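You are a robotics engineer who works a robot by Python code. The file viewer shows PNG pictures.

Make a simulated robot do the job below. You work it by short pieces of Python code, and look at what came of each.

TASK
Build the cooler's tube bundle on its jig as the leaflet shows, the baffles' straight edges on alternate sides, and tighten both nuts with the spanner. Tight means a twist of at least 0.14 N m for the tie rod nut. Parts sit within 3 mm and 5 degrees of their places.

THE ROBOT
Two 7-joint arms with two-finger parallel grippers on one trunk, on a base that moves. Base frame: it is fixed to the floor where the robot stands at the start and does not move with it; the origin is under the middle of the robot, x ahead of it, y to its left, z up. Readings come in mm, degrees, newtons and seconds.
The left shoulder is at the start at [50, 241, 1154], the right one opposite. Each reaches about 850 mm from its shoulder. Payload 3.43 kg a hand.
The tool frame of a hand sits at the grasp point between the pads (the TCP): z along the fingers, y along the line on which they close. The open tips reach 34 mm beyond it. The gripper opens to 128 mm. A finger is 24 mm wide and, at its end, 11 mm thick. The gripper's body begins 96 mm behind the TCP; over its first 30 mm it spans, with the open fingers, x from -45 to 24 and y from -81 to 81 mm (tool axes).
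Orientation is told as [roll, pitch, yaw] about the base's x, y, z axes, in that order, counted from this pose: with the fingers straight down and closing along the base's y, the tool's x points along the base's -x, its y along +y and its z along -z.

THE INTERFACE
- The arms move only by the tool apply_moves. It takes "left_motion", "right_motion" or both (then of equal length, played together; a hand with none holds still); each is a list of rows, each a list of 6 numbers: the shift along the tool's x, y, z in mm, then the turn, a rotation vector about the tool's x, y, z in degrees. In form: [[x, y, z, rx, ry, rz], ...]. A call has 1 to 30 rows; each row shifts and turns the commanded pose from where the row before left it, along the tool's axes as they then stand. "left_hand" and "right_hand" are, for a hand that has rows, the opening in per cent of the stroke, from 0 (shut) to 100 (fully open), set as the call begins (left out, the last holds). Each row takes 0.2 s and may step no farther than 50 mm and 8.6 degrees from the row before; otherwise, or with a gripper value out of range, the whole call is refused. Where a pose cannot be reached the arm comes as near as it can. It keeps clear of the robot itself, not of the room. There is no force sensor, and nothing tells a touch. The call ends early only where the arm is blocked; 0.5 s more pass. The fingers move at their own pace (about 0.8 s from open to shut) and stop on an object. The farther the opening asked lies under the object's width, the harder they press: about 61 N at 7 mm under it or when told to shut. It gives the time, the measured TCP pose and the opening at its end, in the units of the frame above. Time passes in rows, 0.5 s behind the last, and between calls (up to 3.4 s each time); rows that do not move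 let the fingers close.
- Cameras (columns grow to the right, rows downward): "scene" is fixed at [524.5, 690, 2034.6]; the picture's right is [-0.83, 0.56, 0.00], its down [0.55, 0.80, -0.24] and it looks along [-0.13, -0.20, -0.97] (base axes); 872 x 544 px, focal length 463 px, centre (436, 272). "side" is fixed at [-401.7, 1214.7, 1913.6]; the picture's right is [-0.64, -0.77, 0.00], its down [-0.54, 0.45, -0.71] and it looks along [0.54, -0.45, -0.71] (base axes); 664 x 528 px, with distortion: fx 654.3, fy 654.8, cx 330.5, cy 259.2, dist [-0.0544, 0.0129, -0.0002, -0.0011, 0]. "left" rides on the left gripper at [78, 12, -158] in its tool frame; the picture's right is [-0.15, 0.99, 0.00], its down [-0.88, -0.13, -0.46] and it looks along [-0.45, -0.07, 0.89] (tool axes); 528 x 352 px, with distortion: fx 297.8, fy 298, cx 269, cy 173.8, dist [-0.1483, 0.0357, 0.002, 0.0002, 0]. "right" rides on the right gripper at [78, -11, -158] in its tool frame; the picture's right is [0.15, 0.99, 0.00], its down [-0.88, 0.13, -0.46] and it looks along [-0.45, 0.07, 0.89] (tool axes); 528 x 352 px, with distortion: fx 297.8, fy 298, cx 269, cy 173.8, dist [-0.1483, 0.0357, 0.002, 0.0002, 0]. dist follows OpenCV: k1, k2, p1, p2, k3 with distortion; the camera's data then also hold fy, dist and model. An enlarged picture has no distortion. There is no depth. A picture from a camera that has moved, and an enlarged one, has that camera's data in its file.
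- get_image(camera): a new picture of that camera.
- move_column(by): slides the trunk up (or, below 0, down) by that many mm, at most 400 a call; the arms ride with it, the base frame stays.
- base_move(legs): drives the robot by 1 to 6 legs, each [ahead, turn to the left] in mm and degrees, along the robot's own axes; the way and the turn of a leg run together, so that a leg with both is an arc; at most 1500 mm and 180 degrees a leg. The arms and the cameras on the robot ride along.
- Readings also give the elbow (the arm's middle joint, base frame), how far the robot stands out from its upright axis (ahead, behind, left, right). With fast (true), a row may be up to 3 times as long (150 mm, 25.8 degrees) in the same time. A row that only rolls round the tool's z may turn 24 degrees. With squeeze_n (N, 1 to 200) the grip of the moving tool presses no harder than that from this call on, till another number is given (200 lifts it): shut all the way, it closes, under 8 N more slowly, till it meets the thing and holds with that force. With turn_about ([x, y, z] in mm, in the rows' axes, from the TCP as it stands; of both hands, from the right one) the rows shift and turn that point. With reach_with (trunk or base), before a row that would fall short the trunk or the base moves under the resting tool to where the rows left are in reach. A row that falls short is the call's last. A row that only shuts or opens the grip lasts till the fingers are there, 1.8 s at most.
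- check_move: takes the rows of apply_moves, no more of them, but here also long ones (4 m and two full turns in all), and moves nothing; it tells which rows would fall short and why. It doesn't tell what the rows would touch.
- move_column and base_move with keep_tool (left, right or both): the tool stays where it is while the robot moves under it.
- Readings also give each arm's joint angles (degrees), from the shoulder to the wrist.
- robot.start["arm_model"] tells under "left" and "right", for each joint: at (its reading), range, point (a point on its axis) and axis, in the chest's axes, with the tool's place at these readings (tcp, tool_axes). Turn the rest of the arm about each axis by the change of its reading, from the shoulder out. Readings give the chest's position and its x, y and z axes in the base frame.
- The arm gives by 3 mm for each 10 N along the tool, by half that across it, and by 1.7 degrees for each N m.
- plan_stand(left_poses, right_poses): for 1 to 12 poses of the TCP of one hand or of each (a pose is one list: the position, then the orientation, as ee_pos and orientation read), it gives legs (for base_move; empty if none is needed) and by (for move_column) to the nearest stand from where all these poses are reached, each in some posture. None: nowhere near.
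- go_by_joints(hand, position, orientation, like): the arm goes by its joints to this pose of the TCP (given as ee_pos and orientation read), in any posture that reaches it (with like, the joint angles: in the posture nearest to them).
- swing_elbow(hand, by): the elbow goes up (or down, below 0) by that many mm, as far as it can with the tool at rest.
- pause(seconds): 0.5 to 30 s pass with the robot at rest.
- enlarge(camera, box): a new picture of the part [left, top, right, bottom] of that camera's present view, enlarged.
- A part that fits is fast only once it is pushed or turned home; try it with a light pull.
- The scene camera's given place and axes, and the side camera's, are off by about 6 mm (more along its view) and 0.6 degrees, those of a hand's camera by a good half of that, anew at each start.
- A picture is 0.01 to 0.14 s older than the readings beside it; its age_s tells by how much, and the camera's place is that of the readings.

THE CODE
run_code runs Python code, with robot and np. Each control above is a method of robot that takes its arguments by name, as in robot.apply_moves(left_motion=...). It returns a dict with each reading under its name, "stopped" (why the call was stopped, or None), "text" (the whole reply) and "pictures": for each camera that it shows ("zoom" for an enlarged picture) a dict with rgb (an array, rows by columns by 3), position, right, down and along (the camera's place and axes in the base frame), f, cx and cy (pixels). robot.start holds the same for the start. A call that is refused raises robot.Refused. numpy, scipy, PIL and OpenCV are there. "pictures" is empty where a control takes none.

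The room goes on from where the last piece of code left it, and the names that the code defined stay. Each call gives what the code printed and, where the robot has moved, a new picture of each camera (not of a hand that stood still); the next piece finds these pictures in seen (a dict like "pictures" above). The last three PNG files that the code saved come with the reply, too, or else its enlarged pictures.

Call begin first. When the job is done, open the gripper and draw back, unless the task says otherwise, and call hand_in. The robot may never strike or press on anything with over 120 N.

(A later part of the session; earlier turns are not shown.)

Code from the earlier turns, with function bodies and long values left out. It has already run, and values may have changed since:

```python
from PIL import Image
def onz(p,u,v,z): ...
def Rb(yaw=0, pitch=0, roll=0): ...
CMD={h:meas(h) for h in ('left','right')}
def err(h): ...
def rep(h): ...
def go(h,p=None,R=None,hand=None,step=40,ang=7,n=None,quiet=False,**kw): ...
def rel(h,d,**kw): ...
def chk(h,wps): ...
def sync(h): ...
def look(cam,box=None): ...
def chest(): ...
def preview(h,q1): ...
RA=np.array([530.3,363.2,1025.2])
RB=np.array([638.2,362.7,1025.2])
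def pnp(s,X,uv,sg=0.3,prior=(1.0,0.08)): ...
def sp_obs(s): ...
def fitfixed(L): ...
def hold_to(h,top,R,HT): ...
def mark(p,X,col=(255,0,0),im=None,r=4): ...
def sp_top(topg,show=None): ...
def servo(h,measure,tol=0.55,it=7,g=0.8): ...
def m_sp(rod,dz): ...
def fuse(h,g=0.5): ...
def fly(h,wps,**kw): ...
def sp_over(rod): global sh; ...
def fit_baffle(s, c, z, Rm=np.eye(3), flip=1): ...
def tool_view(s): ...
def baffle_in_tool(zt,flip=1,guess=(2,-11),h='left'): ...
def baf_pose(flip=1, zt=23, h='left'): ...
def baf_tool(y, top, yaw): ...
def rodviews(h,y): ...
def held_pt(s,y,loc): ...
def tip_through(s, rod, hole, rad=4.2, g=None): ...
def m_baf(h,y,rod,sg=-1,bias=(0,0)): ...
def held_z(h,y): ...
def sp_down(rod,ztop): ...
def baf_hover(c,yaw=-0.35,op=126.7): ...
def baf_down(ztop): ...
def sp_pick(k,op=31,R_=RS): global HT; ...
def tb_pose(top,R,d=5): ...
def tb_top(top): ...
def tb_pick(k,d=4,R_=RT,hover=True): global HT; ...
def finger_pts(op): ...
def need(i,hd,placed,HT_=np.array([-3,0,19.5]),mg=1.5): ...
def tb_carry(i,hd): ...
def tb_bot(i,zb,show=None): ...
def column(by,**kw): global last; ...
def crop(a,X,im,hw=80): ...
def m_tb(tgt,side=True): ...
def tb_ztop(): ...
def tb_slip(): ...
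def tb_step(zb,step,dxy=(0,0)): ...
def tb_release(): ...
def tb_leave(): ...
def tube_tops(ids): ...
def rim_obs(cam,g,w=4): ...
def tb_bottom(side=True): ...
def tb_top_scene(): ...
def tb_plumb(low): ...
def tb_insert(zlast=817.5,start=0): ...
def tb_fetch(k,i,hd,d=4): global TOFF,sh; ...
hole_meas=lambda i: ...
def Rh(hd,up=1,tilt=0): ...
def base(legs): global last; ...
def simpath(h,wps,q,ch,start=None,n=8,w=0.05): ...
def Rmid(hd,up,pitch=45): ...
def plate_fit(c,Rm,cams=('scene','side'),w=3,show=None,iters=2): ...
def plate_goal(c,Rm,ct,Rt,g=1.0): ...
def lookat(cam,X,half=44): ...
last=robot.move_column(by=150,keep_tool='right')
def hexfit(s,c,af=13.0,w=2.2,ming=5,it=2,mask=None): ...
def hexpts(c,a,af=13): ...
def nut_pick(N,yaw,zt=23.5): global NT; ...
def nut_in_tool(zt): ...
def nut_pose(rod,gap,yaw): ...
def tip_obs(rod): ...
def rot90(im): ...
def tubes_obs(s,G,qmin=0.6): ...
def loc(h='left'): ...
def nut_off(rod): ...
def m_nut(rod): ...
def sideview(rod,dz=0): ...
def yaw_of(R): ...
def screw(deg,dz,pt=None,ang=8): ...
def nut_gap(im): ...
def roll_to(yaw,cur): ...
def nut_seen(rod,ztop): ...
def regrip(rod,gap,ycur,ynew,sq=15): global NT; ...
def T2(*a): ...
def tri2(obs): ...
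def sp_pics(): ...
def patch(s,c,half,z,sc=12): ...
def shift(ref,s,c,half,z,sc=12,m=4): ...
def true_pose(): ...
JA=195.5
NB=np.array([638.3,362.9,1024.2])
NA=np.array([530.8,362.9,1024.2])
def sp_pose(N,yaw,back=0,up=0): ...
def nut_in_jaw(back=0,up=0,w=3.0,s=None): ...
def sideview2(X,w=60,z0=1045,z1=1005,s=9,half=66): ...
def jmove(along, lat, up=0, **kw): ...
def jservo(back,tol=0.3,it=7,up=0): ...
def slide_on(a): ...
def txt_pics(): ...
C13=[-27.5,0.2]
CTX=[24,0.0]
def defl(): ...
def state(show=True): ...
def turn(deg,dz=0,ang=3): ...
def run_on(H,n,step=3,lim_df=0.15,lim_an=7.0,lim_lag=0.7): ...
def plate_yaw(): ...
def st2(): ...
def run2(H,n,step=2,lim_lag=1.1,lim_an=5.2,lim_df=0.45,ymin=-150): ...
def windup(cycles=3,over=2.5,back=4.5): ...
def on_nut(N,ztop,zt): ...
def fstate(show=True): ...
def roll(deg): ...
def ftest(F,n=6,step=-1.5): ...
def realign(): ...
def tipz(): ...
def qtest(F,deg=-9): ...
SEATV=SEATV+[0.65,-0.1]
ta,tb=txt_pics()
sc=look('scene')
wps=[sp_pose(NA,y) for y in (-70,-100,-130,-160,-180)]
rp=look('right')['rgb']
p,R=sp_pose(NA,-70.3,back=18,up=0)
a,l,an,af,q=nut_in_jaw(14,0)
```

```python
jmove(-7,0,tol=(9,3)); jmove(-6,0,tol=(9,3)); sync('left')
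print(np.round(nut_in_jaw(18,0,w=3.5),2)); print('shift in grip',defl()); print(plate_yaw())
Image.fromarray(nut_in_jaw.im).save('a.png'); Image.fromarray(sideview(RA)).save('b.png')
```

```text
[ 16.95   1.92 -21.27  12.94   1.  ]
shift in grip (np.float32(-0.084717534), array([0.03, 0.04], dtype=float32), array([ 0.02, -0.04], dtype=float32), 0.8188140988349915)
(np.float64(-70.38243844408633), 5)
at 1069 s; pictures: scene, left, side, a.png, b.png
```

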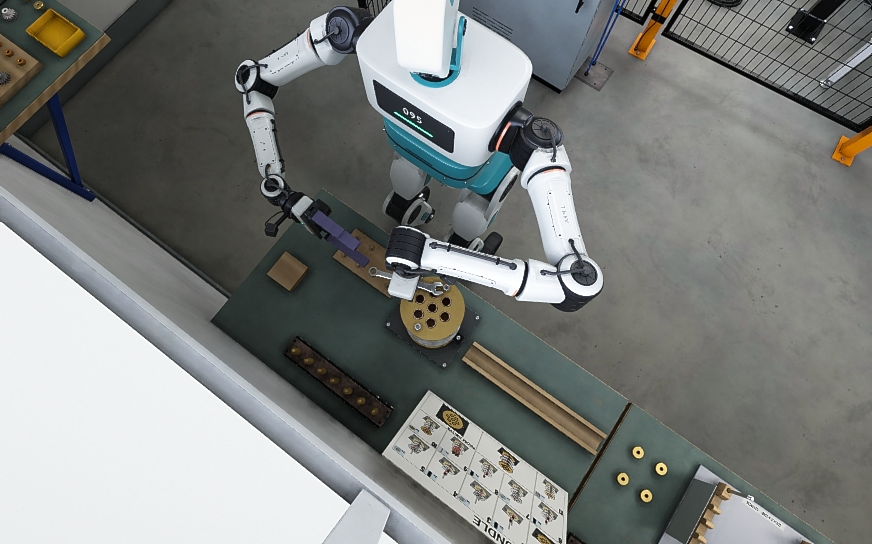

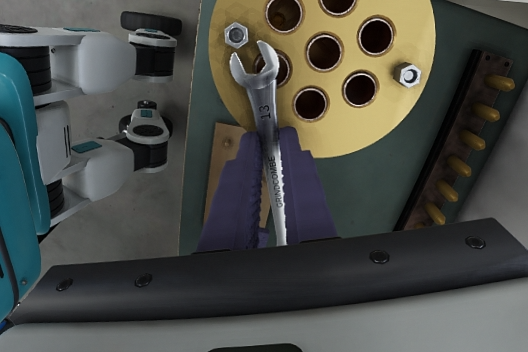

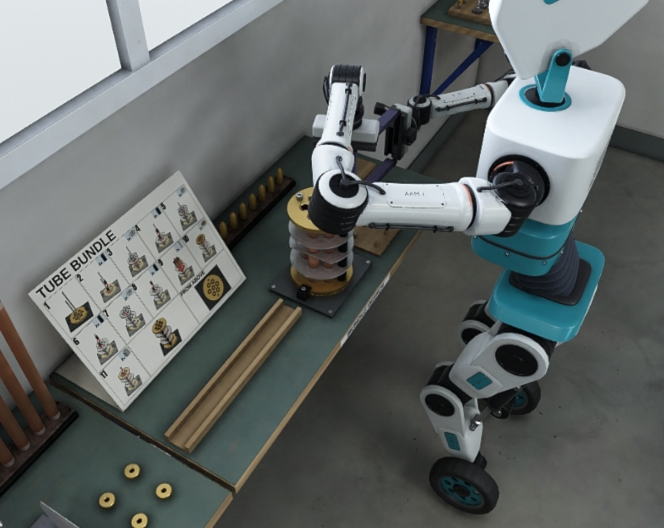

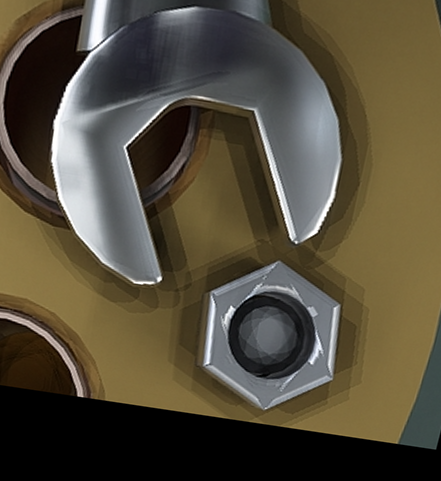

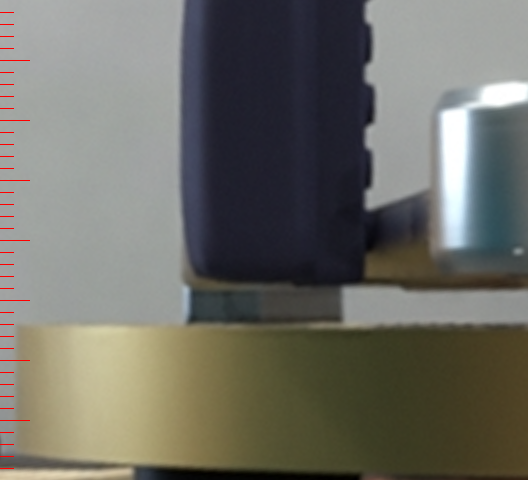

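```python
LAT0=-0.22
def engage(tries=14):
    a,l,an,af,q=nut_in_jaw(17,0,w=3.5); an0=an
    for k in range(60):
        l0=LAT0+(af-12.85)*0.9; e=l-l0
        print('  along %.2f lat err %.2f ang %.1f af %.2f q %.2f'%(a,e,an,af,q),err('left')[0].round(1)); assert q>0.5
        if abs(an-an0)>3.5: print('nut turned'); return None
        if a<0.5: return a
        if a>14.8: st=min(a-14.0,3.0); lt=0.7*e
        elif a>11.3:
            if abs(e)<0.22: st=1.0; lt=0
            elif a<12.9 and abs(e)>0.3: st=-0.8; lt=0.5*e
            else: st=0; lt=0.55*e
        else: st=min(3.0,a-0.0); lt=0
        ex=(CMD['left'][1].T@err('left')[0])[0]
        if ex<-3.8: print('blocked'); return None
        jmove(st,lt,tol=(8,3)); a,l,an,af,q=nut_in_jaw(a-st,0,w=3)
def line_up(N,yaw):
    p,R=sp_pose(N,yaw,back=19,up=12); go('left',p,R,step=12,quiet=True); fuse('left')
    r=nut_in_jaw(18,12,w=4); print(np.round(r,2))
    p,R=sp_pose(N,yaw+r[2],back=19,up=0); go('left',p,R,step=6,quiet=True); fuse('left')
rel('left',[0,0,14],step=7,quiet=True)
line_up(NA,-31.7)
wps=[sp_pose(NA,y) for y in (-32,-70,-110,-150,-180,-215)]; chk('left',wps)
a=engage(); print(a)
Image.fromarray(nut_in_jaw.im).save('a.png'); Image.fromarray(sideview(RA)).save('b.png')
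```

```text
[18.56 -0.32  0.26 12.68  1.  ]
every row is in reach
  along 20.25 lat err -1.91 ang 0.2 af 12.76 q 0.73 [ 0.3 -1.1  0.6]
  along 16.89 lat err -0.21 ang -0.1 af 12.82 q 1.00 [ 0.   0.1 -1.2]
  along 14.55 lat err 0.28 ang -0.2 af 12.76 q 1.00 [2.1 0.2 0.9]
  along 13.96 lat err -0.50 ang -0.2 af 12.79 q 1.00 [ 0.5 -0.1  1. ]
  along 13.28 lat err 0.09 ang -0.3 af 12.82 q 1.00 [-1.8  0.9 -0. ]
  along 13.25 lat err 0.13 ang -0.3 af 12.82 q 1.00 [-0.8  0.6 -0.1]
  along 11.92 lat err -0.04 ang -0.3 af 12.83 q 1.00 [-0.4 -0.1  1.4]
  along 10.69 lat err -0.25 ang -0.2 af 12.84 q 1.00 [ 0.7 -0.4  0.4]
  along 7.84 lat err -0.21 ang -0.1 af 12.83 q 1.00 [-0.6 -0.3 -0.7]
  along 4.88 lat err 0.10 ang -0.4 af 12.88 q 0.91 [-0.   0.6 -0.6]
  along 1.83 lat err -0.10 ang -0.4 af 12.92 q 0.99 [-0.5  0.2 -1.7]
  along 0.59 lat err -0.18 ang -0.4 af 12.91 q 1.00 [-0.5 -0.7 -1.7]
  along -0.45 lat err -0.12 ang -0.6 af 12.85 q 1.00 [ 0.9 -0.6  1.3]
-0.4460388945752234
at 1079 s; pictures: scene, left, side, a.png, b.png
```

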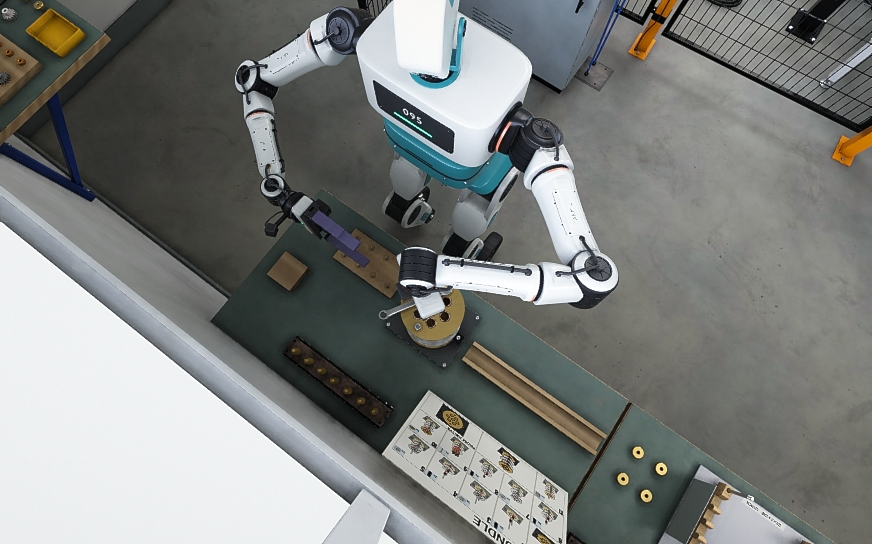

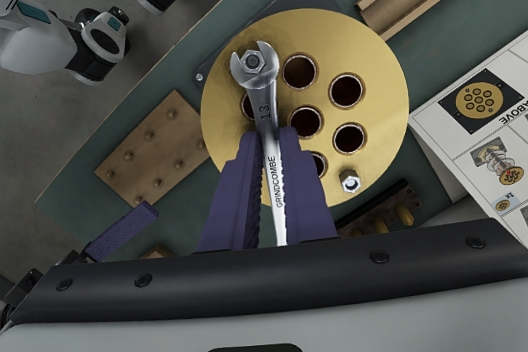

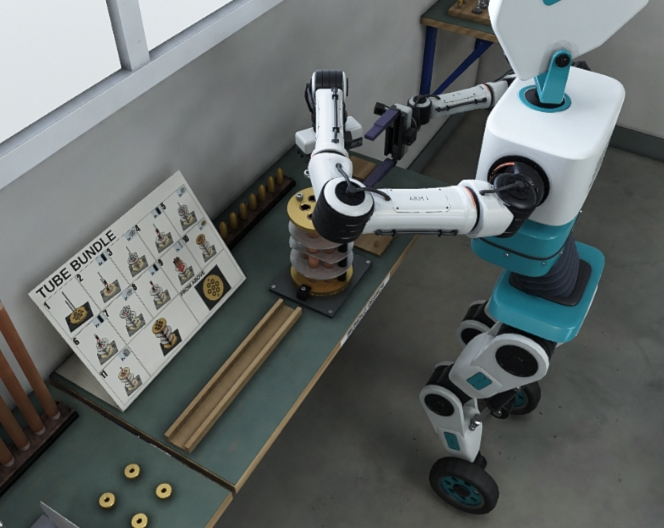

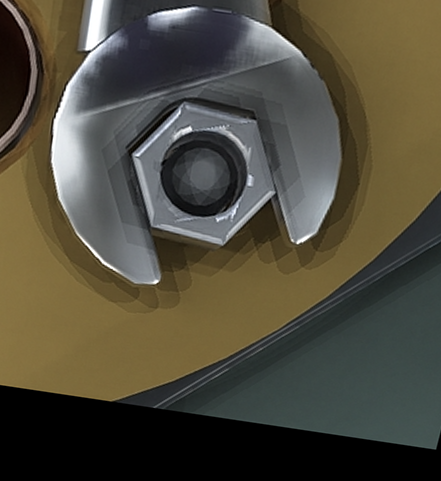

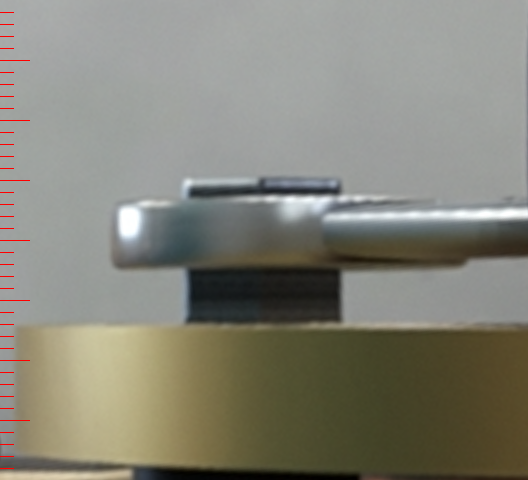

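```python
def st3():
    r=state(False)
    try:
        y,n=plate_yaw()
        if n<3: y=r['yaw']
    except Exception: y,n=r['yaw'],0
    r['plag']=(y-r['cmd']+180)%360-180; r['pnut']=y+JA+r['an']
    print('cmd %.1f lag %.2f/%.2f n%d| nut %.1f in-jaw %.1f along %.2f lat %.2f af %.2f q %.2f| defl %.2f | e %s'%(r['cmd'],r['lag'],r['plag'],n,r['pnut']%360,r['an'],r['a'],r['l'],r['af'],r['q'],r['df'],r['et'].round(1)))
    return r
def stroke(H,total,step=4):
    n=int(round(abs(total)/step))
    for k in range(n):
        r=H[-1]
        turn(total/n,float(np.clip(-(-r['et'][2])*0.0,-0.3,0.3))); r=st3(); H.append(r)
        if abs(r['df'])>0.8 or abs(r['an'])>6 or abs(r['lag'])>1.4 or r['q']<0.5 or r['a']>2.2 or not 12.6<r['af']<13.12: print('stop'); return False
    return True
jmove(-0.3,0,-1.0)
HA=[st3()]
stroke(HA,-96)
Image.fromarray(nut_in_jaw.im).save('a.png'); Image.fromarray(sideview(RA)).save('b.png')
```

```text
cmd -31.4 lag 0.05/-0.06 n4| nut 163.5 in-jaw -0.5 along -0.45 lat -0.31 af 12.87 q 1.00| defl -0.13 | e [-0.8 -0.2 -1.9]
cmd -35.4 lag 0.17/-0.01 n4| nut 162.2 in-jaw 2.1 along -0.49 lat -0.26 af 12.89 q 0.99| defl -0.14 | e [ 0.1 -0.3 -0.5]
cmd -39.4 lag 0.14/0.17 n5| nut 158.4 in-jaw 2.2 along -0.50 lat -0.25 af 12.90 q 0.97| defl -0.14 | e [-0.2 -0.9  0.4]
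cmd -43.4 lag 0.05/0.05 n5| nut 154.4 in-jaw 2.3 along -0.50 lat -0.21 af 12.90 q 0.96| defl -0.14 | e [ 0.8 -1.6  0.1]
cmd -47.4 lag 0.10/0.09 n5| nut 150.3 in-jaw 2.1 along -0.54 lat -0.21 af 12.90 q 0.94| defl -0.14 | e [ 0.4  0.7 -0.7]
cmd -51.4 lag 0.31/0.24 n5| nut 146.5 in-jaw 2.2 along -0.54 lat -0.19 af 12.90 q 0.97| defl -0.14 | e [-0.6 -0.6 -0.1]
cmd -55.4 lag 0.01/-0.05 n5| nut 143.2 in-jaw 3.2 along 0.42 lat -0.16 af 12.92 q 0.96| defl -0.14 | e [-0.8  0.8  0.4]
cmd -59.4 lag 0.11/0.16 n6| nut 139.9 in-jaw 3.6 along 0.14 lat -0.14 af 12.93 q 0.97| defl -0.13 | e [-1.6 -0.4 -0.3]
cmd -63.4 lag -0.23/-0.26 n7| nut 135.5 in-jaw 3.6 along 0.07 lat -0.10 af 12.96 q 0.98| defl -0.13 | e [-0.6 -0.6  0.3]
cmd -67.4 lag -0.40/-0.46 n7| nut 131.4 in-jaw 3.7 along 0.40 lat -0.18 af 12.91 q 0.97| defl -0.14 | e [ 0.2 -1.   0.4]
cmd -71.4 lag -0.02/-0.02 n7| nut 127.6 in-jaw 3.5 along 0.36 lat -0.14 af 12.92 q 0.96| defl -0.15 | e [-0.1  0.4  1.3]
cmd -75.4 lag 0.08/0.10 n7| nut 124.0 in-jaw 3.8 along 0.32 lat -0.15 af 12.91 q 0.96| defl -0.15 | e [-0.2 -0.5  0.6]
cmd -79.4 lag -0.09/-0.05 n6| nut 119.5 in-jaw 3.5 along 0.09 lat -0.15 af 12.91 q 0.88| defl -0.15 | e [ 0.1 -0.7  0.2]
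cmd -83.4 lag 0.06/0.17 n6| nut 116.0 in-jaw 3.8 along 0.50 lat -0.18 af 12.91 q 0.89| defl -0.16 | e [-0.3  0.7  0.2]
cmd -87.4 lag 0.07/0.19 n6| nut 112.0 in-jaw 3.8 along 0.83 lat -0.16 af 12.92 q 0.89| defl -0.16 | e [-2.4  0.7 -0.2]
cmd -91.4 lag 0.26/0.39 n6| nut 108.1 in-jaw 3.6 along 0.69 lat -0.15 af 12.93 q 0.94| defl -0.16 | e [-1.5  0.   1.4]
cmd -95.4 lag 0.19/0.34 n5| nut 103.9 in-jaw 3.5 along 0.69 lat -0.16 af 12.93 q 0.99| defl -0.16 | e [-0.5  0.3  0.2]
cmd -99.4 lag 0.13/0.27 n5| nut 99.6 in-jaw 3.3 along 0.61 lat -0.17 af 12.92 q 0.98| defl -0.16 | e [-0.5 -0.3  1.8]
cmd -103.4 lag 0.12/0.26 n5| nut 95.6 in-jaw 3.2 along 0.59 lat -0.16 af 12.92 q 0.98| defl -0.16 | e [-1.5 -0.7  0.7]
cmd -107.4 lag 0.13/0.21 n5| nut 91.5 in-jaw 3.2 along 0.55 lat -0.14 af 12.94 q 0.98| defl -0.15 | e [-1.   0.1  0.6]
cmd -111.4 lag 0.27/0.38 n4| nut 87.7 in-jaw 3.3 along 0.54 lat -0.11 af 12.93 q 0.98| defl -0.12 | e [-1.3  0.3  0.8]
cmd -115.4 lag 0.40/0.40 n2| nut 83.9 in-jaw 3.4 along 0.54 lat -0.01 af 12.95 q 0.99| defl -0.05 | e [-1.8  1.8  0.3]
cmd -119.4 lag 0.30/0.30 n2| nut 79.8 in-jaw 3.4 along 0.57 lat -0.01 af 12.95 q 1.00| defl -0.04 | e [-1.1  1.   0.7]
cmd -123.4 lag 0.28/0.28 n2| nut 76.0 in-jaw 3.6 along 0.57 lat 0.00 af 12.95 q 1.00| defl -0.01 | e [-0.8  0.4  1.1]
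cmd -127.4 lag 0.11/0.11 n2| nut 71.8 in-jaw 3.7 along 0.58 lat -0.02 af 12.94 q 1.00| defl -0.01 | e [-1.   0.5  0.3]
at 1098 s; pictures: scene, left, side, a.png, b.png
```

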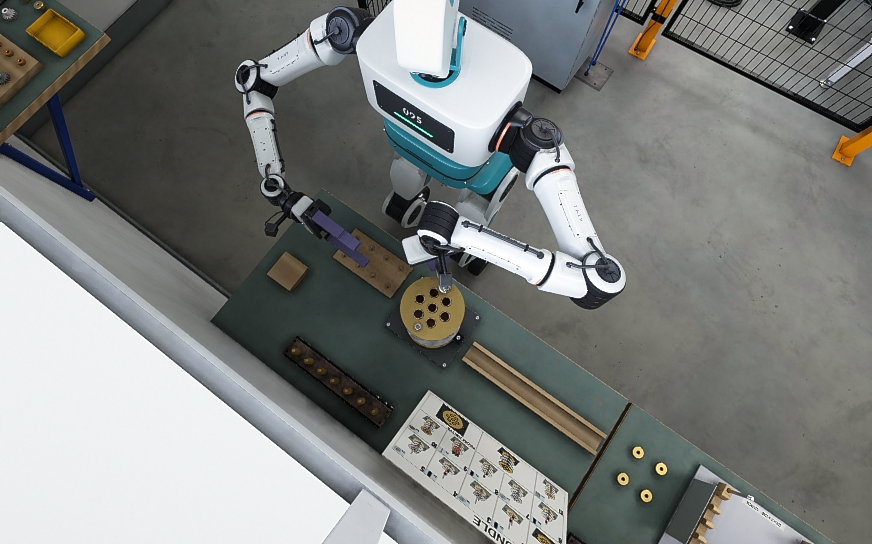

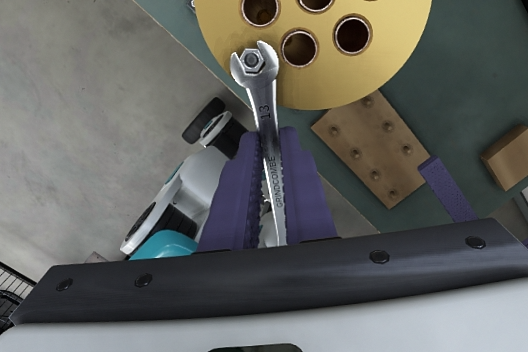

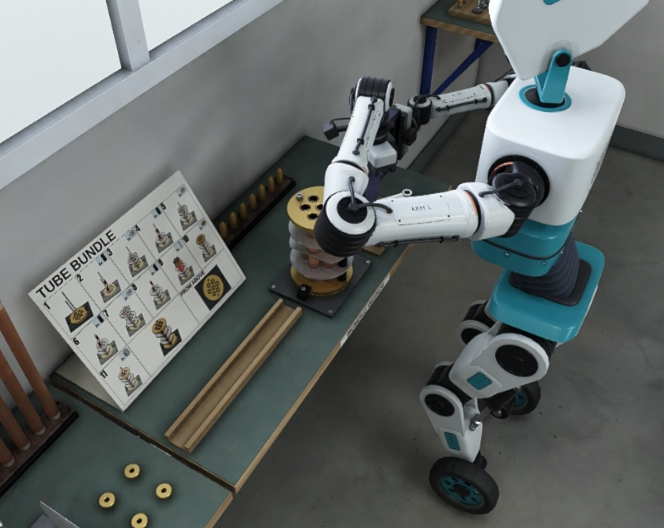

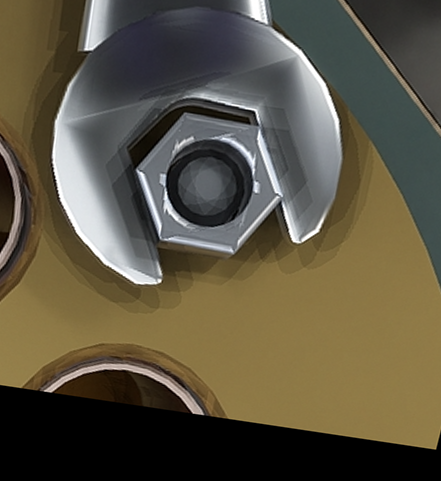

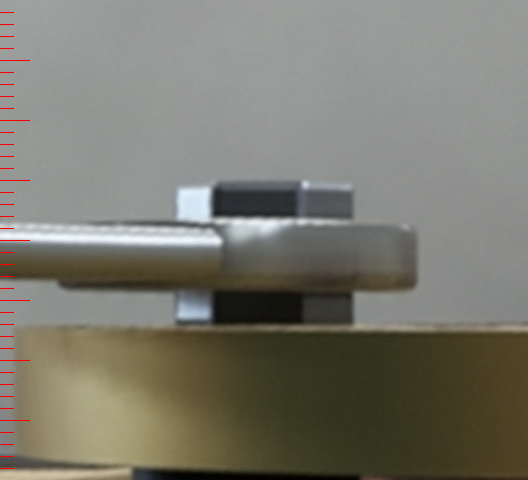

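```python
stroke(HA,-36); rep('left')
Image.fromarray(nut_in_jaw.im).save('a.png'); Image.fromarray(look('scene',[360,170,560,350])['rgb']).save('b.png')
```

```text
cmd -131.4 lag 0.09/0.09 n2| nut 67.8 in-jaw 3.7 along 0.57 lat -0.01 af 12.94 q 1.00| defl -0.00 | e [-0.4  0.6  1.4]
cmd -135.4 lag 0.12/0.12 n2| nut 63.8 in-jaw 3.6 along 0.59 lat -0.02 af 12.93 q 1.00| defl 0.01 | e [-1.5  0.7 -0.1]
cmd -139.4 lag 0.06/0.06 n1| nut 59.7 in-jaw 3.5 along 0.60 lat -0.02 af 12.92 q 1.00| defl 0.01 | e [-1.4  0.8  0.7]
cmd -143.4 lag 0.27/0.27 n1| nut 55.9 in-jaw 3.5 along 0.60 lat 0.01 af 12.92 q 1.00| defl 0.02 | e [-1.3  1.  -0.7]
cmd -147.4 lag 0.45/0.45 n1| nut 52.1 in-jaw 3.6 along 0.61 lat 0.04 af 12.92 q 1.00| defl 0.05 | e [-0.9  1.5  0.3]
cmd -151.4 lag 0.51/0.51 n1| nut 48.4 in-jaw 3.8 along 0.68 lat 0.04 af 12.91 q 0.96| defl 0.09 | e [-1.9  2.6  0.2]
cmd -155.4 lag 0.33/0.33 n1| nut 44.3 in-jaw 3.8 along 0.69 lat 0.10 af 12.92 q 0.97| defl 0.14 | e [-0.9  1.  -0.2]
cmd -159.4 lag 0.26/0.26 n1| nut 40.3 in-jaw 3.9 along 0.69 lat 0.10 af 12.89 q 0.98| defl 0.16 | e [-0.4  1.2  0.3]
cmd -163.4 lag 0.33/0.33 n1| nut 36.3 in-jaw 3.9 along 0.73 lat 0.07 af 12.88 q 1.00| defl 0.17 | e [-1.8  0.5  0.8]
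left cmd [ 476.1  344.7 1055.4] err [-1.6 -1.  -0.8] [-0.1  0.1  0.3] open 13.5 q [101, 61, -77, 131, 110, -103, -89] chest z 1178.1
at 1104 s; pictures: scene, left, side, a.png, b.png
```

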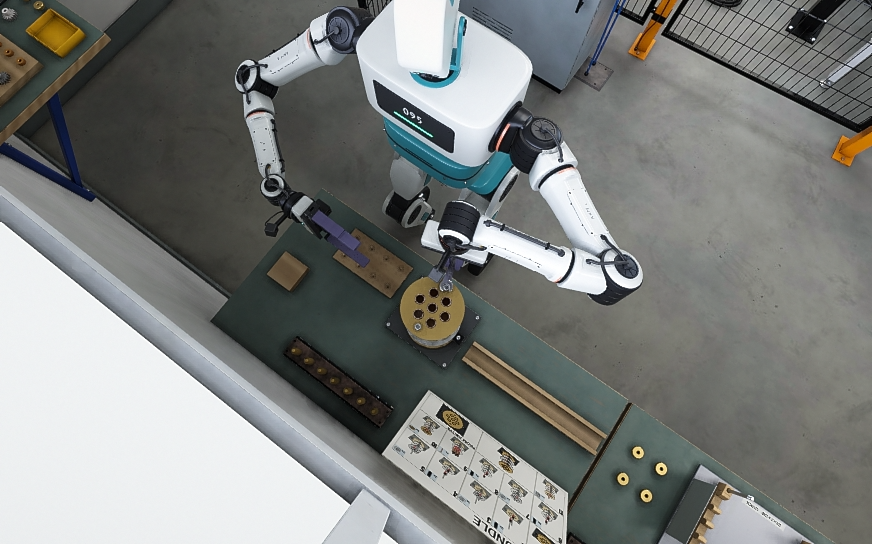

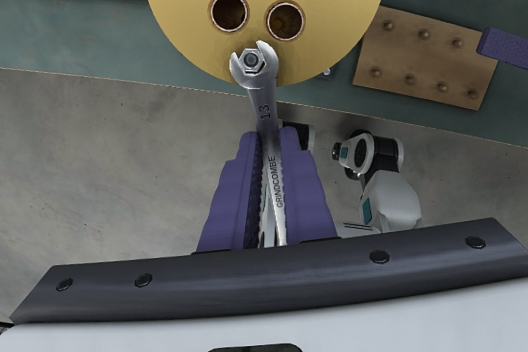

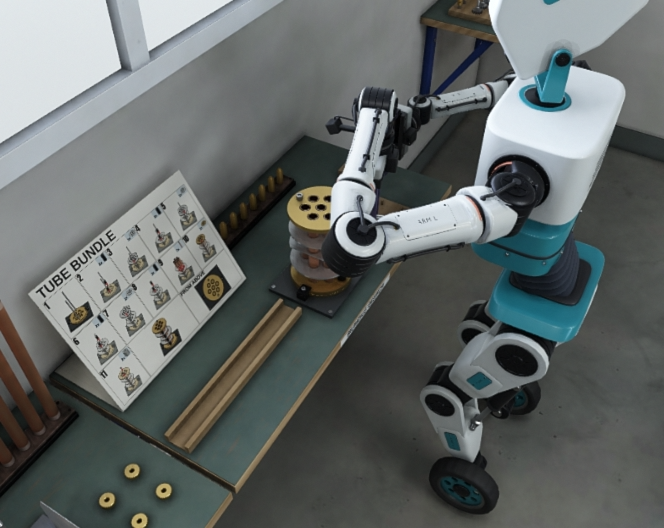

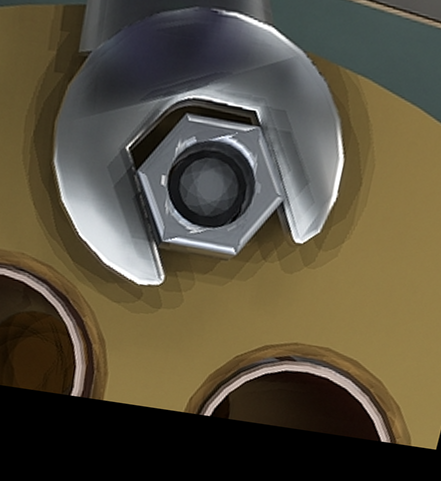

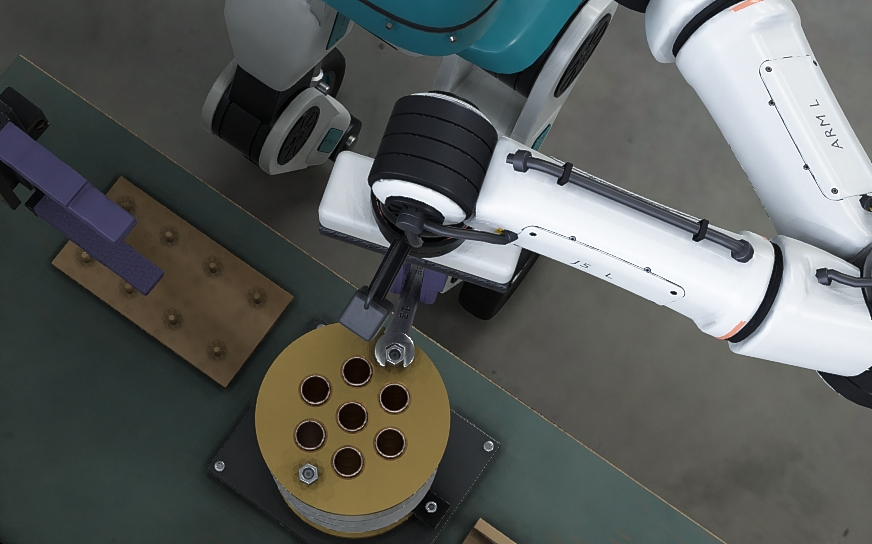

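```python
chk('left',[sp_pose(NA,y) for y in (-180,-200,-224)])
stroke(HA,-60); rep('left')
Image.fromarray(nut_in_jaw.im).save('a.png'); Image.fromarray(sideview(RA)).save('b.png')
```

```text
every row is in reach
cmd -167.4 lag 0.39/0.39 n1| nut 32.5 in-jaw 4.0 along 0.74 lat 0.08 af 12.88 q 1.00| defl 0.17 | e [-0.3  2.1  1. ]
cmd -171.4 lag 0.47/0.47 n2| nut 28.6 in-jaw 4.1 along 0.75 lat 0.11 af 12.88 q 1.00| defl 0.21 | e [-0.7  1.3  0.8]
cmd -175.4 lag 0.63/0.63 n1| nut 24.8 in-jaw 4.1 along 0.74 lat 0.09 af 12.87 q 1.00| defl 0.21 | e [-0.7  0.6 -0.4]
cmd -179.4 lag 0.33/0.33 n1| nut 20.5 in-jaw 4.1 along 0.77 lat 0.18 af 12.88 q 1.00| defl 0.27 | e [-1.7  2.3  0.9]
cmd 176.6 lag 0.52/0.52 n1| nut 16.8 in-jaw 4.2 along 0.76 lat 0.17 af 12.89 q 1.00| defl 0.27 | e [-1.4  1.2  0.4]
cmd 172.6 lag 0.48/0.48 n1| nut 12.6 in-jaw 4.1 along 0.78 lat 0.19 af 12.89 q 1.00| defl 0.30 | e [-0.9  2.1  0.4]
cmd 168.6 lag 0.68/0.68 n1| nut 8.9 in-jaw 4.1 along 0.79 lat 0.22 af 12.88 q 1.00| defl 0.32 | e [-2.1  2.2  0.8]
cmd 164.6 lag 0.69/0.69 n1| nut 5.1 in-jaw 4.3 along 0.81 lat 0.32 af 12.89 q 1.00| defl 0.41 | e [-1.7  2.1  1.2]
cmd 160.6 lag 0.38/0.38 n1| nut 0.6 in-jaw 4.2 along 0.79 lat 0.30 af 12.91 q 1.00| defl 0.39 | e [-0.7  2.3  0.5]
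cmd 156.6 lag 0.36/0.36 n1| nut 356.6 in-jaw 4.2 along 0.78 lat 0.29 af 12.91 q 1.00| defl 0.38 | e [-1.3  2.4  0.2]
cmd 152.6 lag 0.64/0.64 n2| nut 352.9 in-jaw 4.2 along 0.78 lat 0.32 af 12.92 q 1.00| defl 0.39 | e [-0.8  2.9  0.1]
cmd 148.6 lag 0.68/0.68 n2| nut 348.9 in-jaw 4.1 along 0.77 lat 0.33 af 12.95 q 1.00| defl 0.39 | e [-1.5  1.5  0.8]
cmd 144.6 lag 0.70/0.70 n2| nut 344.9 in-jaw 4.1 along 0.78 lat 0.39 af 12.96 q 1.00| defl 0.43 | e [-0.7  2.5  1.2]
cmd 140.6 lag 0.83/0.83 n2| nut 341.1 in-jaw 4.2 along 0.77 lat 0.42 af 12.96 q 1.00| defl 0.47 | e [-0.7  2.   0. ]
cmd 136.6 lag 0.58/0.58 n2| nut 336.8 in-jaw 4.2 along 0.79 lat 0.35 af 12.96 q 1.00| defl 0.44 | e [-0.9  1.   2.7]
left cmd [ 486.9  401.4 1055.4] err [-1.4 -0.1 -2.7] [-0.   0.4  0.6] open 13.5 q [97, 70, -72, 128, 108, -107, -161] chest z 1176.0
at 1115 s; pictures: scene, left, side, a.png, b.png
```

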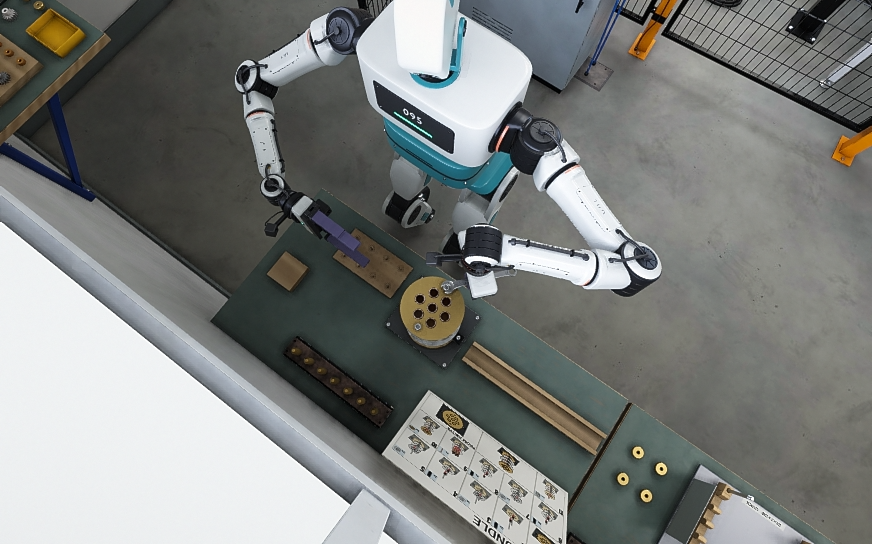

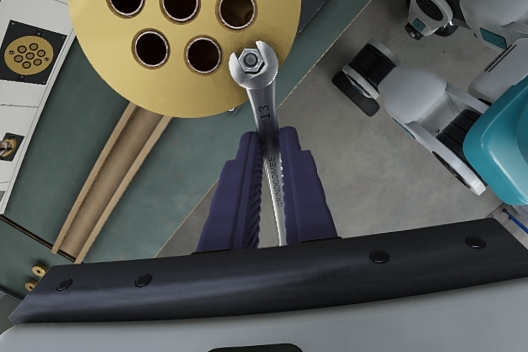

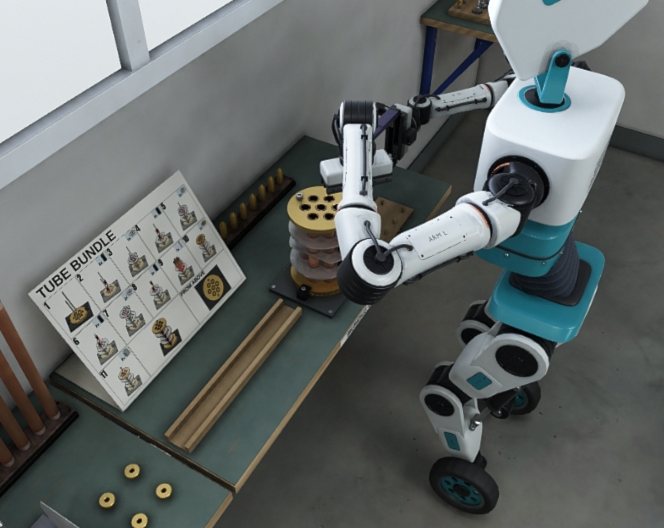

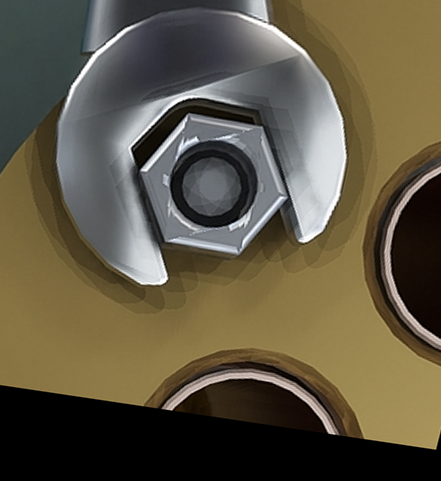

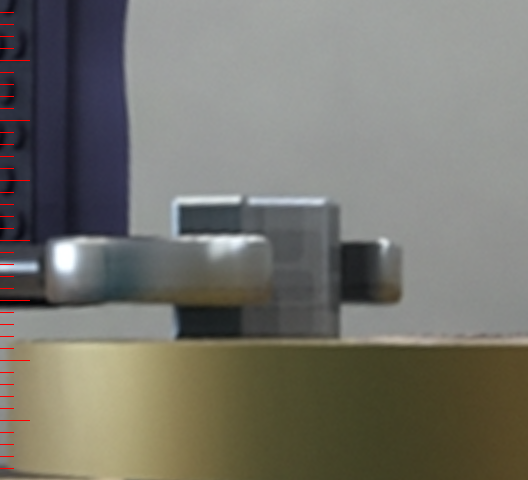

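```python
def take_off():
    turn(3.5); r=st3(); a0=r['a']
    for st in (4,5,5,4):
        jmove(-st,0,tol=(8,3)); a0+=st; print(np.round(nut_in_jaw(a0,0,w=3.5),2),err('left')[0].round(1))
    rel('left',[0,0,36],step=9,tol=(8,3),quiet=True); sync('left')
take_off()
fly('left',[([560,385,1095],None),([580,360,1095],Rb(-160))],step=25)
p,R=sp_pose(NB,-96,back=19,up=39); fly('left',[(p,R)],step=25)
df=defl(); print('grip',df); LAT0=-0.22+(df[0]+0.06)*1.0; print(LAT0)
line_up(NB,-96)
chk('left',[sp_pose(NB,y) for y in (-96,-50,0,40,78)])
print(np.round(nut_in_jaw(18,0,w=3.5),2))
Image.fromarray(nut_in_jaw.im).save('a.png'); Image.fromarray(sideview(RB)).save('b.png')
```

```text
cmd 140.1 lag 0.31/0.31 n2| nut 336.7 in-jaw 0.9 along -0.28 lat 0.38 af 12.93 q 1.00| defl 0.31 | e [0.1 0.6 0.8]
[ 3.26  0.28  0.94 12.85  1.  ] [ 1.1 -1.8 -0.5]
[ 6.82  0.24  0.9  12.77  0.99] [ 0.7 -1.4  0.6]
[12.18  0.4   0.9  12.83  0.99] [ 0.7 -2.4 -1.2]
[17.52  3.11  1.46 12.81  1.  ] [-1.9 -3.   0.3]
left cmd [ 580.  360. 1095.] err [-0.7 -0.2 -1.7] [0.3 0.3 0.1] open 13.4 q [109, 52, -86, 106, 107, -105, -103] chest z 1177.1 
left cmd [ 638.2  286.5 1094.8] err [0.9 0.6 1.1] [-0.2 -0.4  0.3] open 13.4 q [111, 36, -92, 90, 107, -100, -40] chest z 1178.0 
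grip (np.float32(-0.07252588), array([-0.06,  0.04], dtype=float32), array([-0.1 , -0.03], dtype=float32), 0.8188504576683044)
-0.23252589
[17.39 -0.66  0.12 12.83  0.97]
every row is in reach
[18.06 -1.98  0.57 12.7   0.96]
at 1128 s; pictures: scene, left, side, a.png, b.png
```

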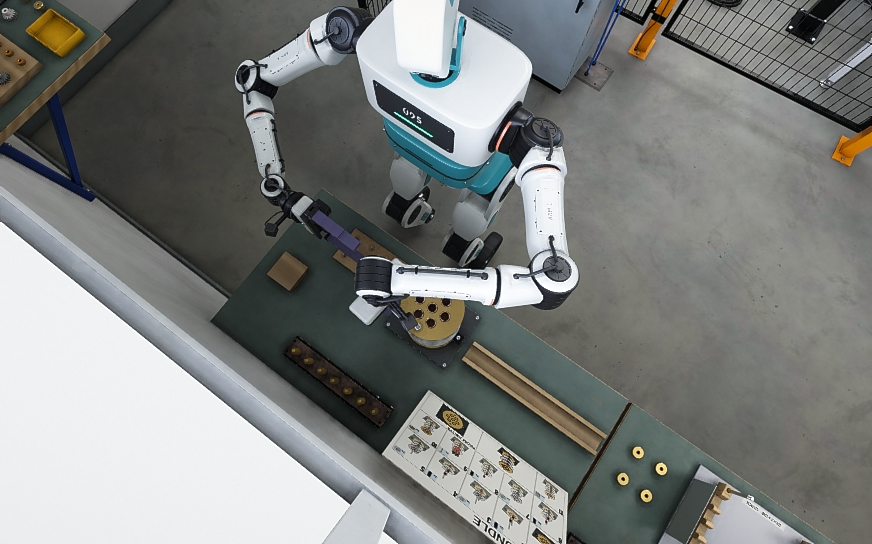

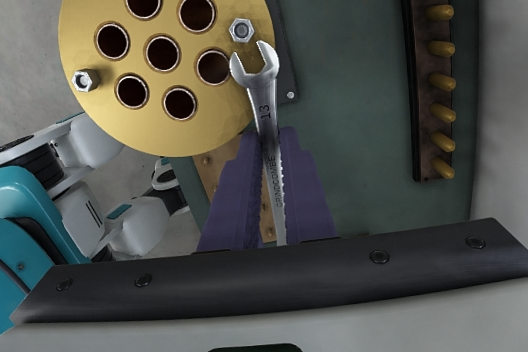

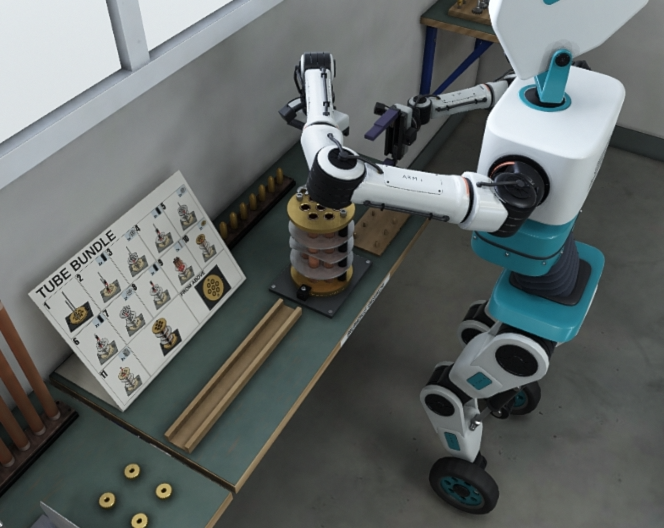

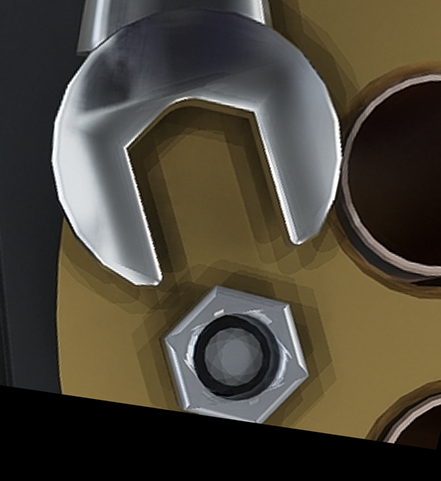

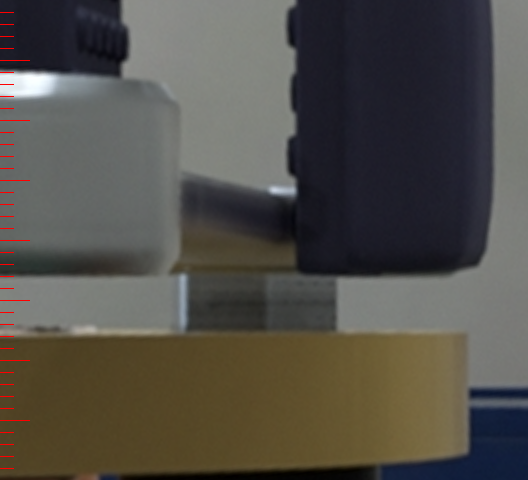

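```python
jmove(0,-1.2,-1.3)
a=engage(); print(a)
HB2=[st3()]
Image.fromarray(nut_in_jaw.im).save('a.png'); Image.fromarray(sideview(RB)).save('b.png')
```

```text
along 17.39 lat err -0.77 ang 0.3 af 12.82 q 0.96 [-0.5  0.3  1.6]
  along 15.45 lat err 0.71 ang 0.3 af 12.78 q 1.00 [-0.2 -1.2  2. ]
  along 14.50 lat err 0.39 ang 0.2 af 12.83 q 1.00 [-0.4 -0.6  1.2]
  along 14.46 lat err 0.38 ang 0.3 af 12.83 q 1.00 [-0.2 -0.6  1.2]
  along 13.94 lat err -0.94 ang 0.4 af 12.78 q 1.00 [-1.4 -1.4  2.3]
  along 13.85 lat err -0.93 ang 0.2 af 12.78 q 1.00 [-1.8 -1.4  2.4]
  along 13.56 lat err 0.25 ang 0.3 af 12.83 q 1.00 [-0.9 -2.5  1.4]
  along 13.54 lat err 0.21 ang 0.2 af 12.83 q 1.00 [-0.8 -2.5  1.3]
  along 12.50 lat err -0.08 ang 0.4 af 12.86 q 1.00 [-1.1 -0.2  1.2]
  along 11.04 lat err 0.20 ang 0.1 af 12.84 q 0.98 [-1.3 -0.1  0.1]
  along 7.46 lat err 0.17 ang 0.2 af 12.85 q 0.88 [-0.9  1.8  0.8]
  along 4.75 lat err 0.14 ang 0.4 af 12.86 q 0.91 [-0.9  1.7  0.8]
  along 2.39 lat err 0.19 ang 0.5 af 12.88 q 0.97 [-0.5  1.4  0. ]
  along -0.08 lat err 0.16 ang 0.3 af 12.82 q 0.96 [-0.7  0.8  0.5]
-0.0761036648113991
cmd -95.8 lag 0.00/-0.00 n7| nut 100.0 in-jaw 0.3 along -0.07 lat -0.10 af 12.82 q 0.96| defl -0.11 | e [ 0.7 -0.8 -0.5]
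at 1134 s; pictures: scene, left, side, a.png, b.png
```

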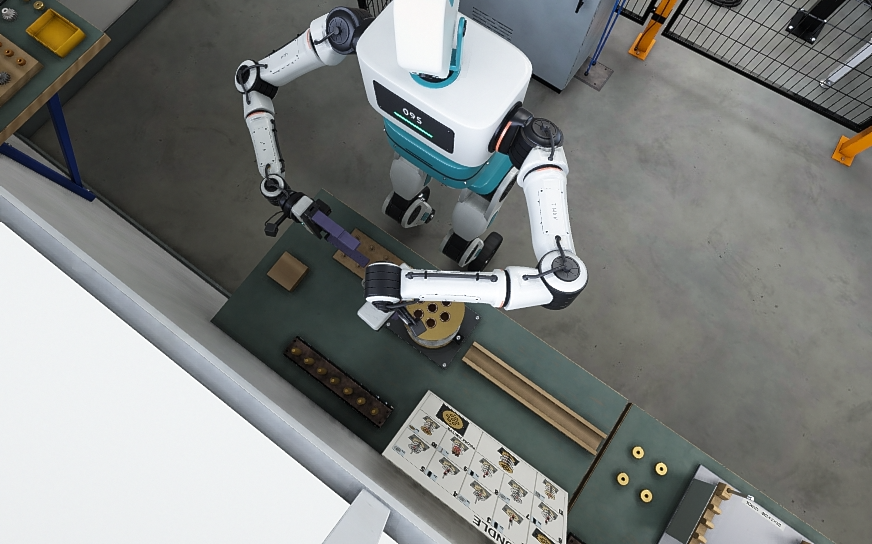

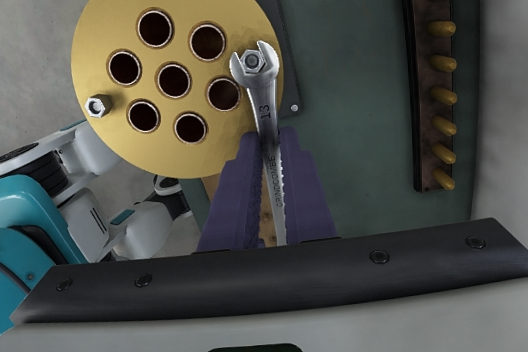

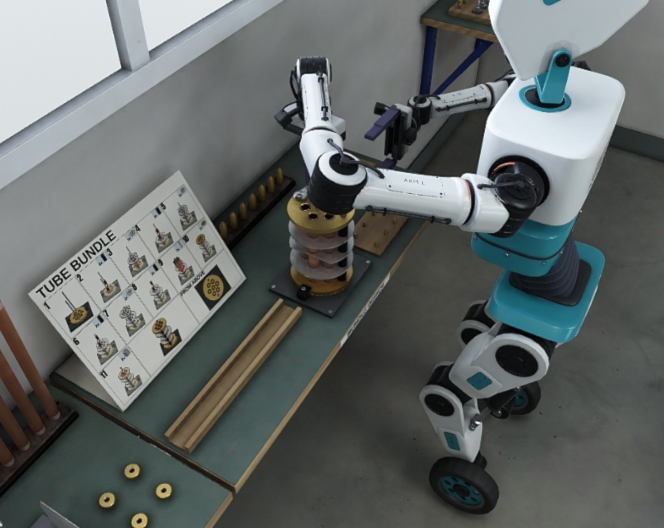

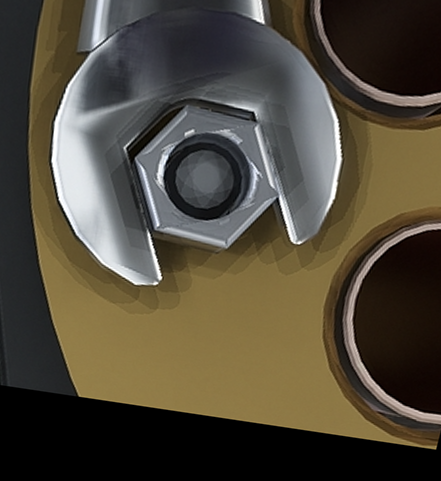

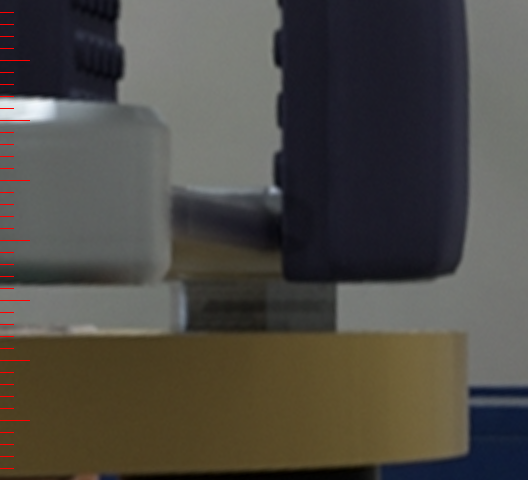

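```python
ok=stroke(HB2,160,step=8)
Image.fromarray(nut_in_jaw.im).save('a.png'); Image.fromarray(sideview(RB)).save('b.png')
```

```text
cmd -87.8 lag -0.26/-0.36 n7| nut 105.1 in-jaw -2.3 along 0.18 lat -0.33 af 12.85 q 0.94| defl -0.23 | e [-0.2 -0.7 -1.6]
cmd -79.8 lag -0.43/-0.41 n6| nut 113.0 in-jaw -2.3 along 0.20 lat -0.32 af 12.86 q 0.90| defl -0.21 | e [-0.1 -1.3 -1.5]
cmd -71.8 lag -0.34/-0.29 n6| nut 120.6 in-jaw -2.8 along 0.20 lat -0.34 af 12.89 q 0.86| defl -0.26 | e [-0.2 -0.6 -2.2]
cmd -63.8 lag -0.19/-0.22 n5| nut 128.5 in-jaw -3.0 along 0.22 lat -0.34 af 12.90 q 0.84| defl -0.26 | e [ 0.9 -2.3 -1.2]
cmd -55.8 lag -0.07/-0.21 n5| nut 136.5 in-jaw -3.0 along 0.25 lat -0.33 af 12.89 q 0.87| defl -0.25 | e [ 0.3 -0.9 -1.6]
cmd -47.8 lag -0.37/-0.37 n2| nut 144.4 in-jaw -2.9 along 0.27 lat -0.36 af 12.89 q 0.90| defl -0.24 | e [ 0.4 -0.6 -0.9]
cmd -39.8 lag -0.24/-0.24 n2| nut 152.4 in-jaw -3.0 along 0.27 lat -0.34 af 12.90 q 0.96| defl -0.20 | e [-0.7  0.5 -1.3]
cmd -31.8 lag 0.09/0.09 n2| nut 160.5 in-jaw -3.3 along 0.28 lat -0.34 af 12.90 q 1.00| defl -0.20 | e [ 0.2  0.8 -2.3]
cmd -23.8 lag -0.20/-0.20 n2| nut 168.2 in-jaw -3.3 along 0.33 lat -0.37 af 12.91 q 1.00| defl -0.22 | e [ 0.1  1.4 -0.4]
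cmd -15.8 lag -0.15/-0.15 n1| nut 176.5 in-jaw -3.1 along 0.33 lat -0.38 af 12.92 q 0.99| defl -0.23 | e [-0.3 -0.1 -2. ]
cmd -7.8 lag -0.12/-0.12 n1| nut 184.4 in-jaw -3.2 along 0.34 lat -0.38 af 12.93 q 0.99| defl -0.23 | e [-0.2  1.  -1. ]
cmd 0.2 lag 0.02/0.02 n1| nut 192.6 in-jaw -3.1 along 0.30 lat -0.35 af 12.94 q 1.00| defl -0.20 | e [-0.3  0.8 -0.9]
cmd 8.2 lag -0.12/-0.12 n2| nut 200.5 in-jaw -3.1 along 0.31 lat -0.32 af 12.93 q 1.00| defl -0.19 | e [-1.2  0.2 -0.4]
cmd 16.2 lag -0.07/-0.07 n1| nut 208.7 in-jaw -3.0 along 0.30 lat -0.31 af 12.93 q 1.00| defl -0.17 | e [ 0.2 -0.2 -0.3]
cmd 24.2 lag -0.27/-0.27 n1| nut 216.5 in-jaw -2.9 along 0.39 lat -0.33 af 12.94 q 0.99| defl -0.18 | e [-0.8  1.1  0.1]
cmd 32.2 lag -0.10/-0.10 n1| nut 224.8 in-jaw -2.8 along 0.13 lat -0.37 af 12.92 q 0.93| defl -0.22 | e [ 0.7  0.2 -0.4]
cmd 40.2 lag -0.29/-0.29 n1| nut 232.2 in-jaw -3.3 along -0.34 lat -0.41 af 12.90 q 0.98| defl -0.22 | e [0.3 0.  0.9]
cmd 48.2 lag -0.25/-0.25 n2| nut 240.4 in-jaw -3.0 along -0.31 lat -0.43 af 12.84 q 1.00| defl -0.24 | e [ 0.4  0.5 -0.4]
cmd 56.2 lag -0.12/-0.12 n2| nut 248.4 in-jaw -3.2 along 0.63 lat -0.31 af 13.02 q 0.92| defl -0.24 | e [-0.3  0.5 -0.6]
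cmd 64.2 lag -0.34/-0.34 n2| nut 256.5 in-jaw -2.9 along 0.04 lat -0.35 af 12.98 q 0.89| defl -0.24 | e [-1.   0.4  0.9]
at 1153 s; pictures: scene, left, side, a.png, b.png
```

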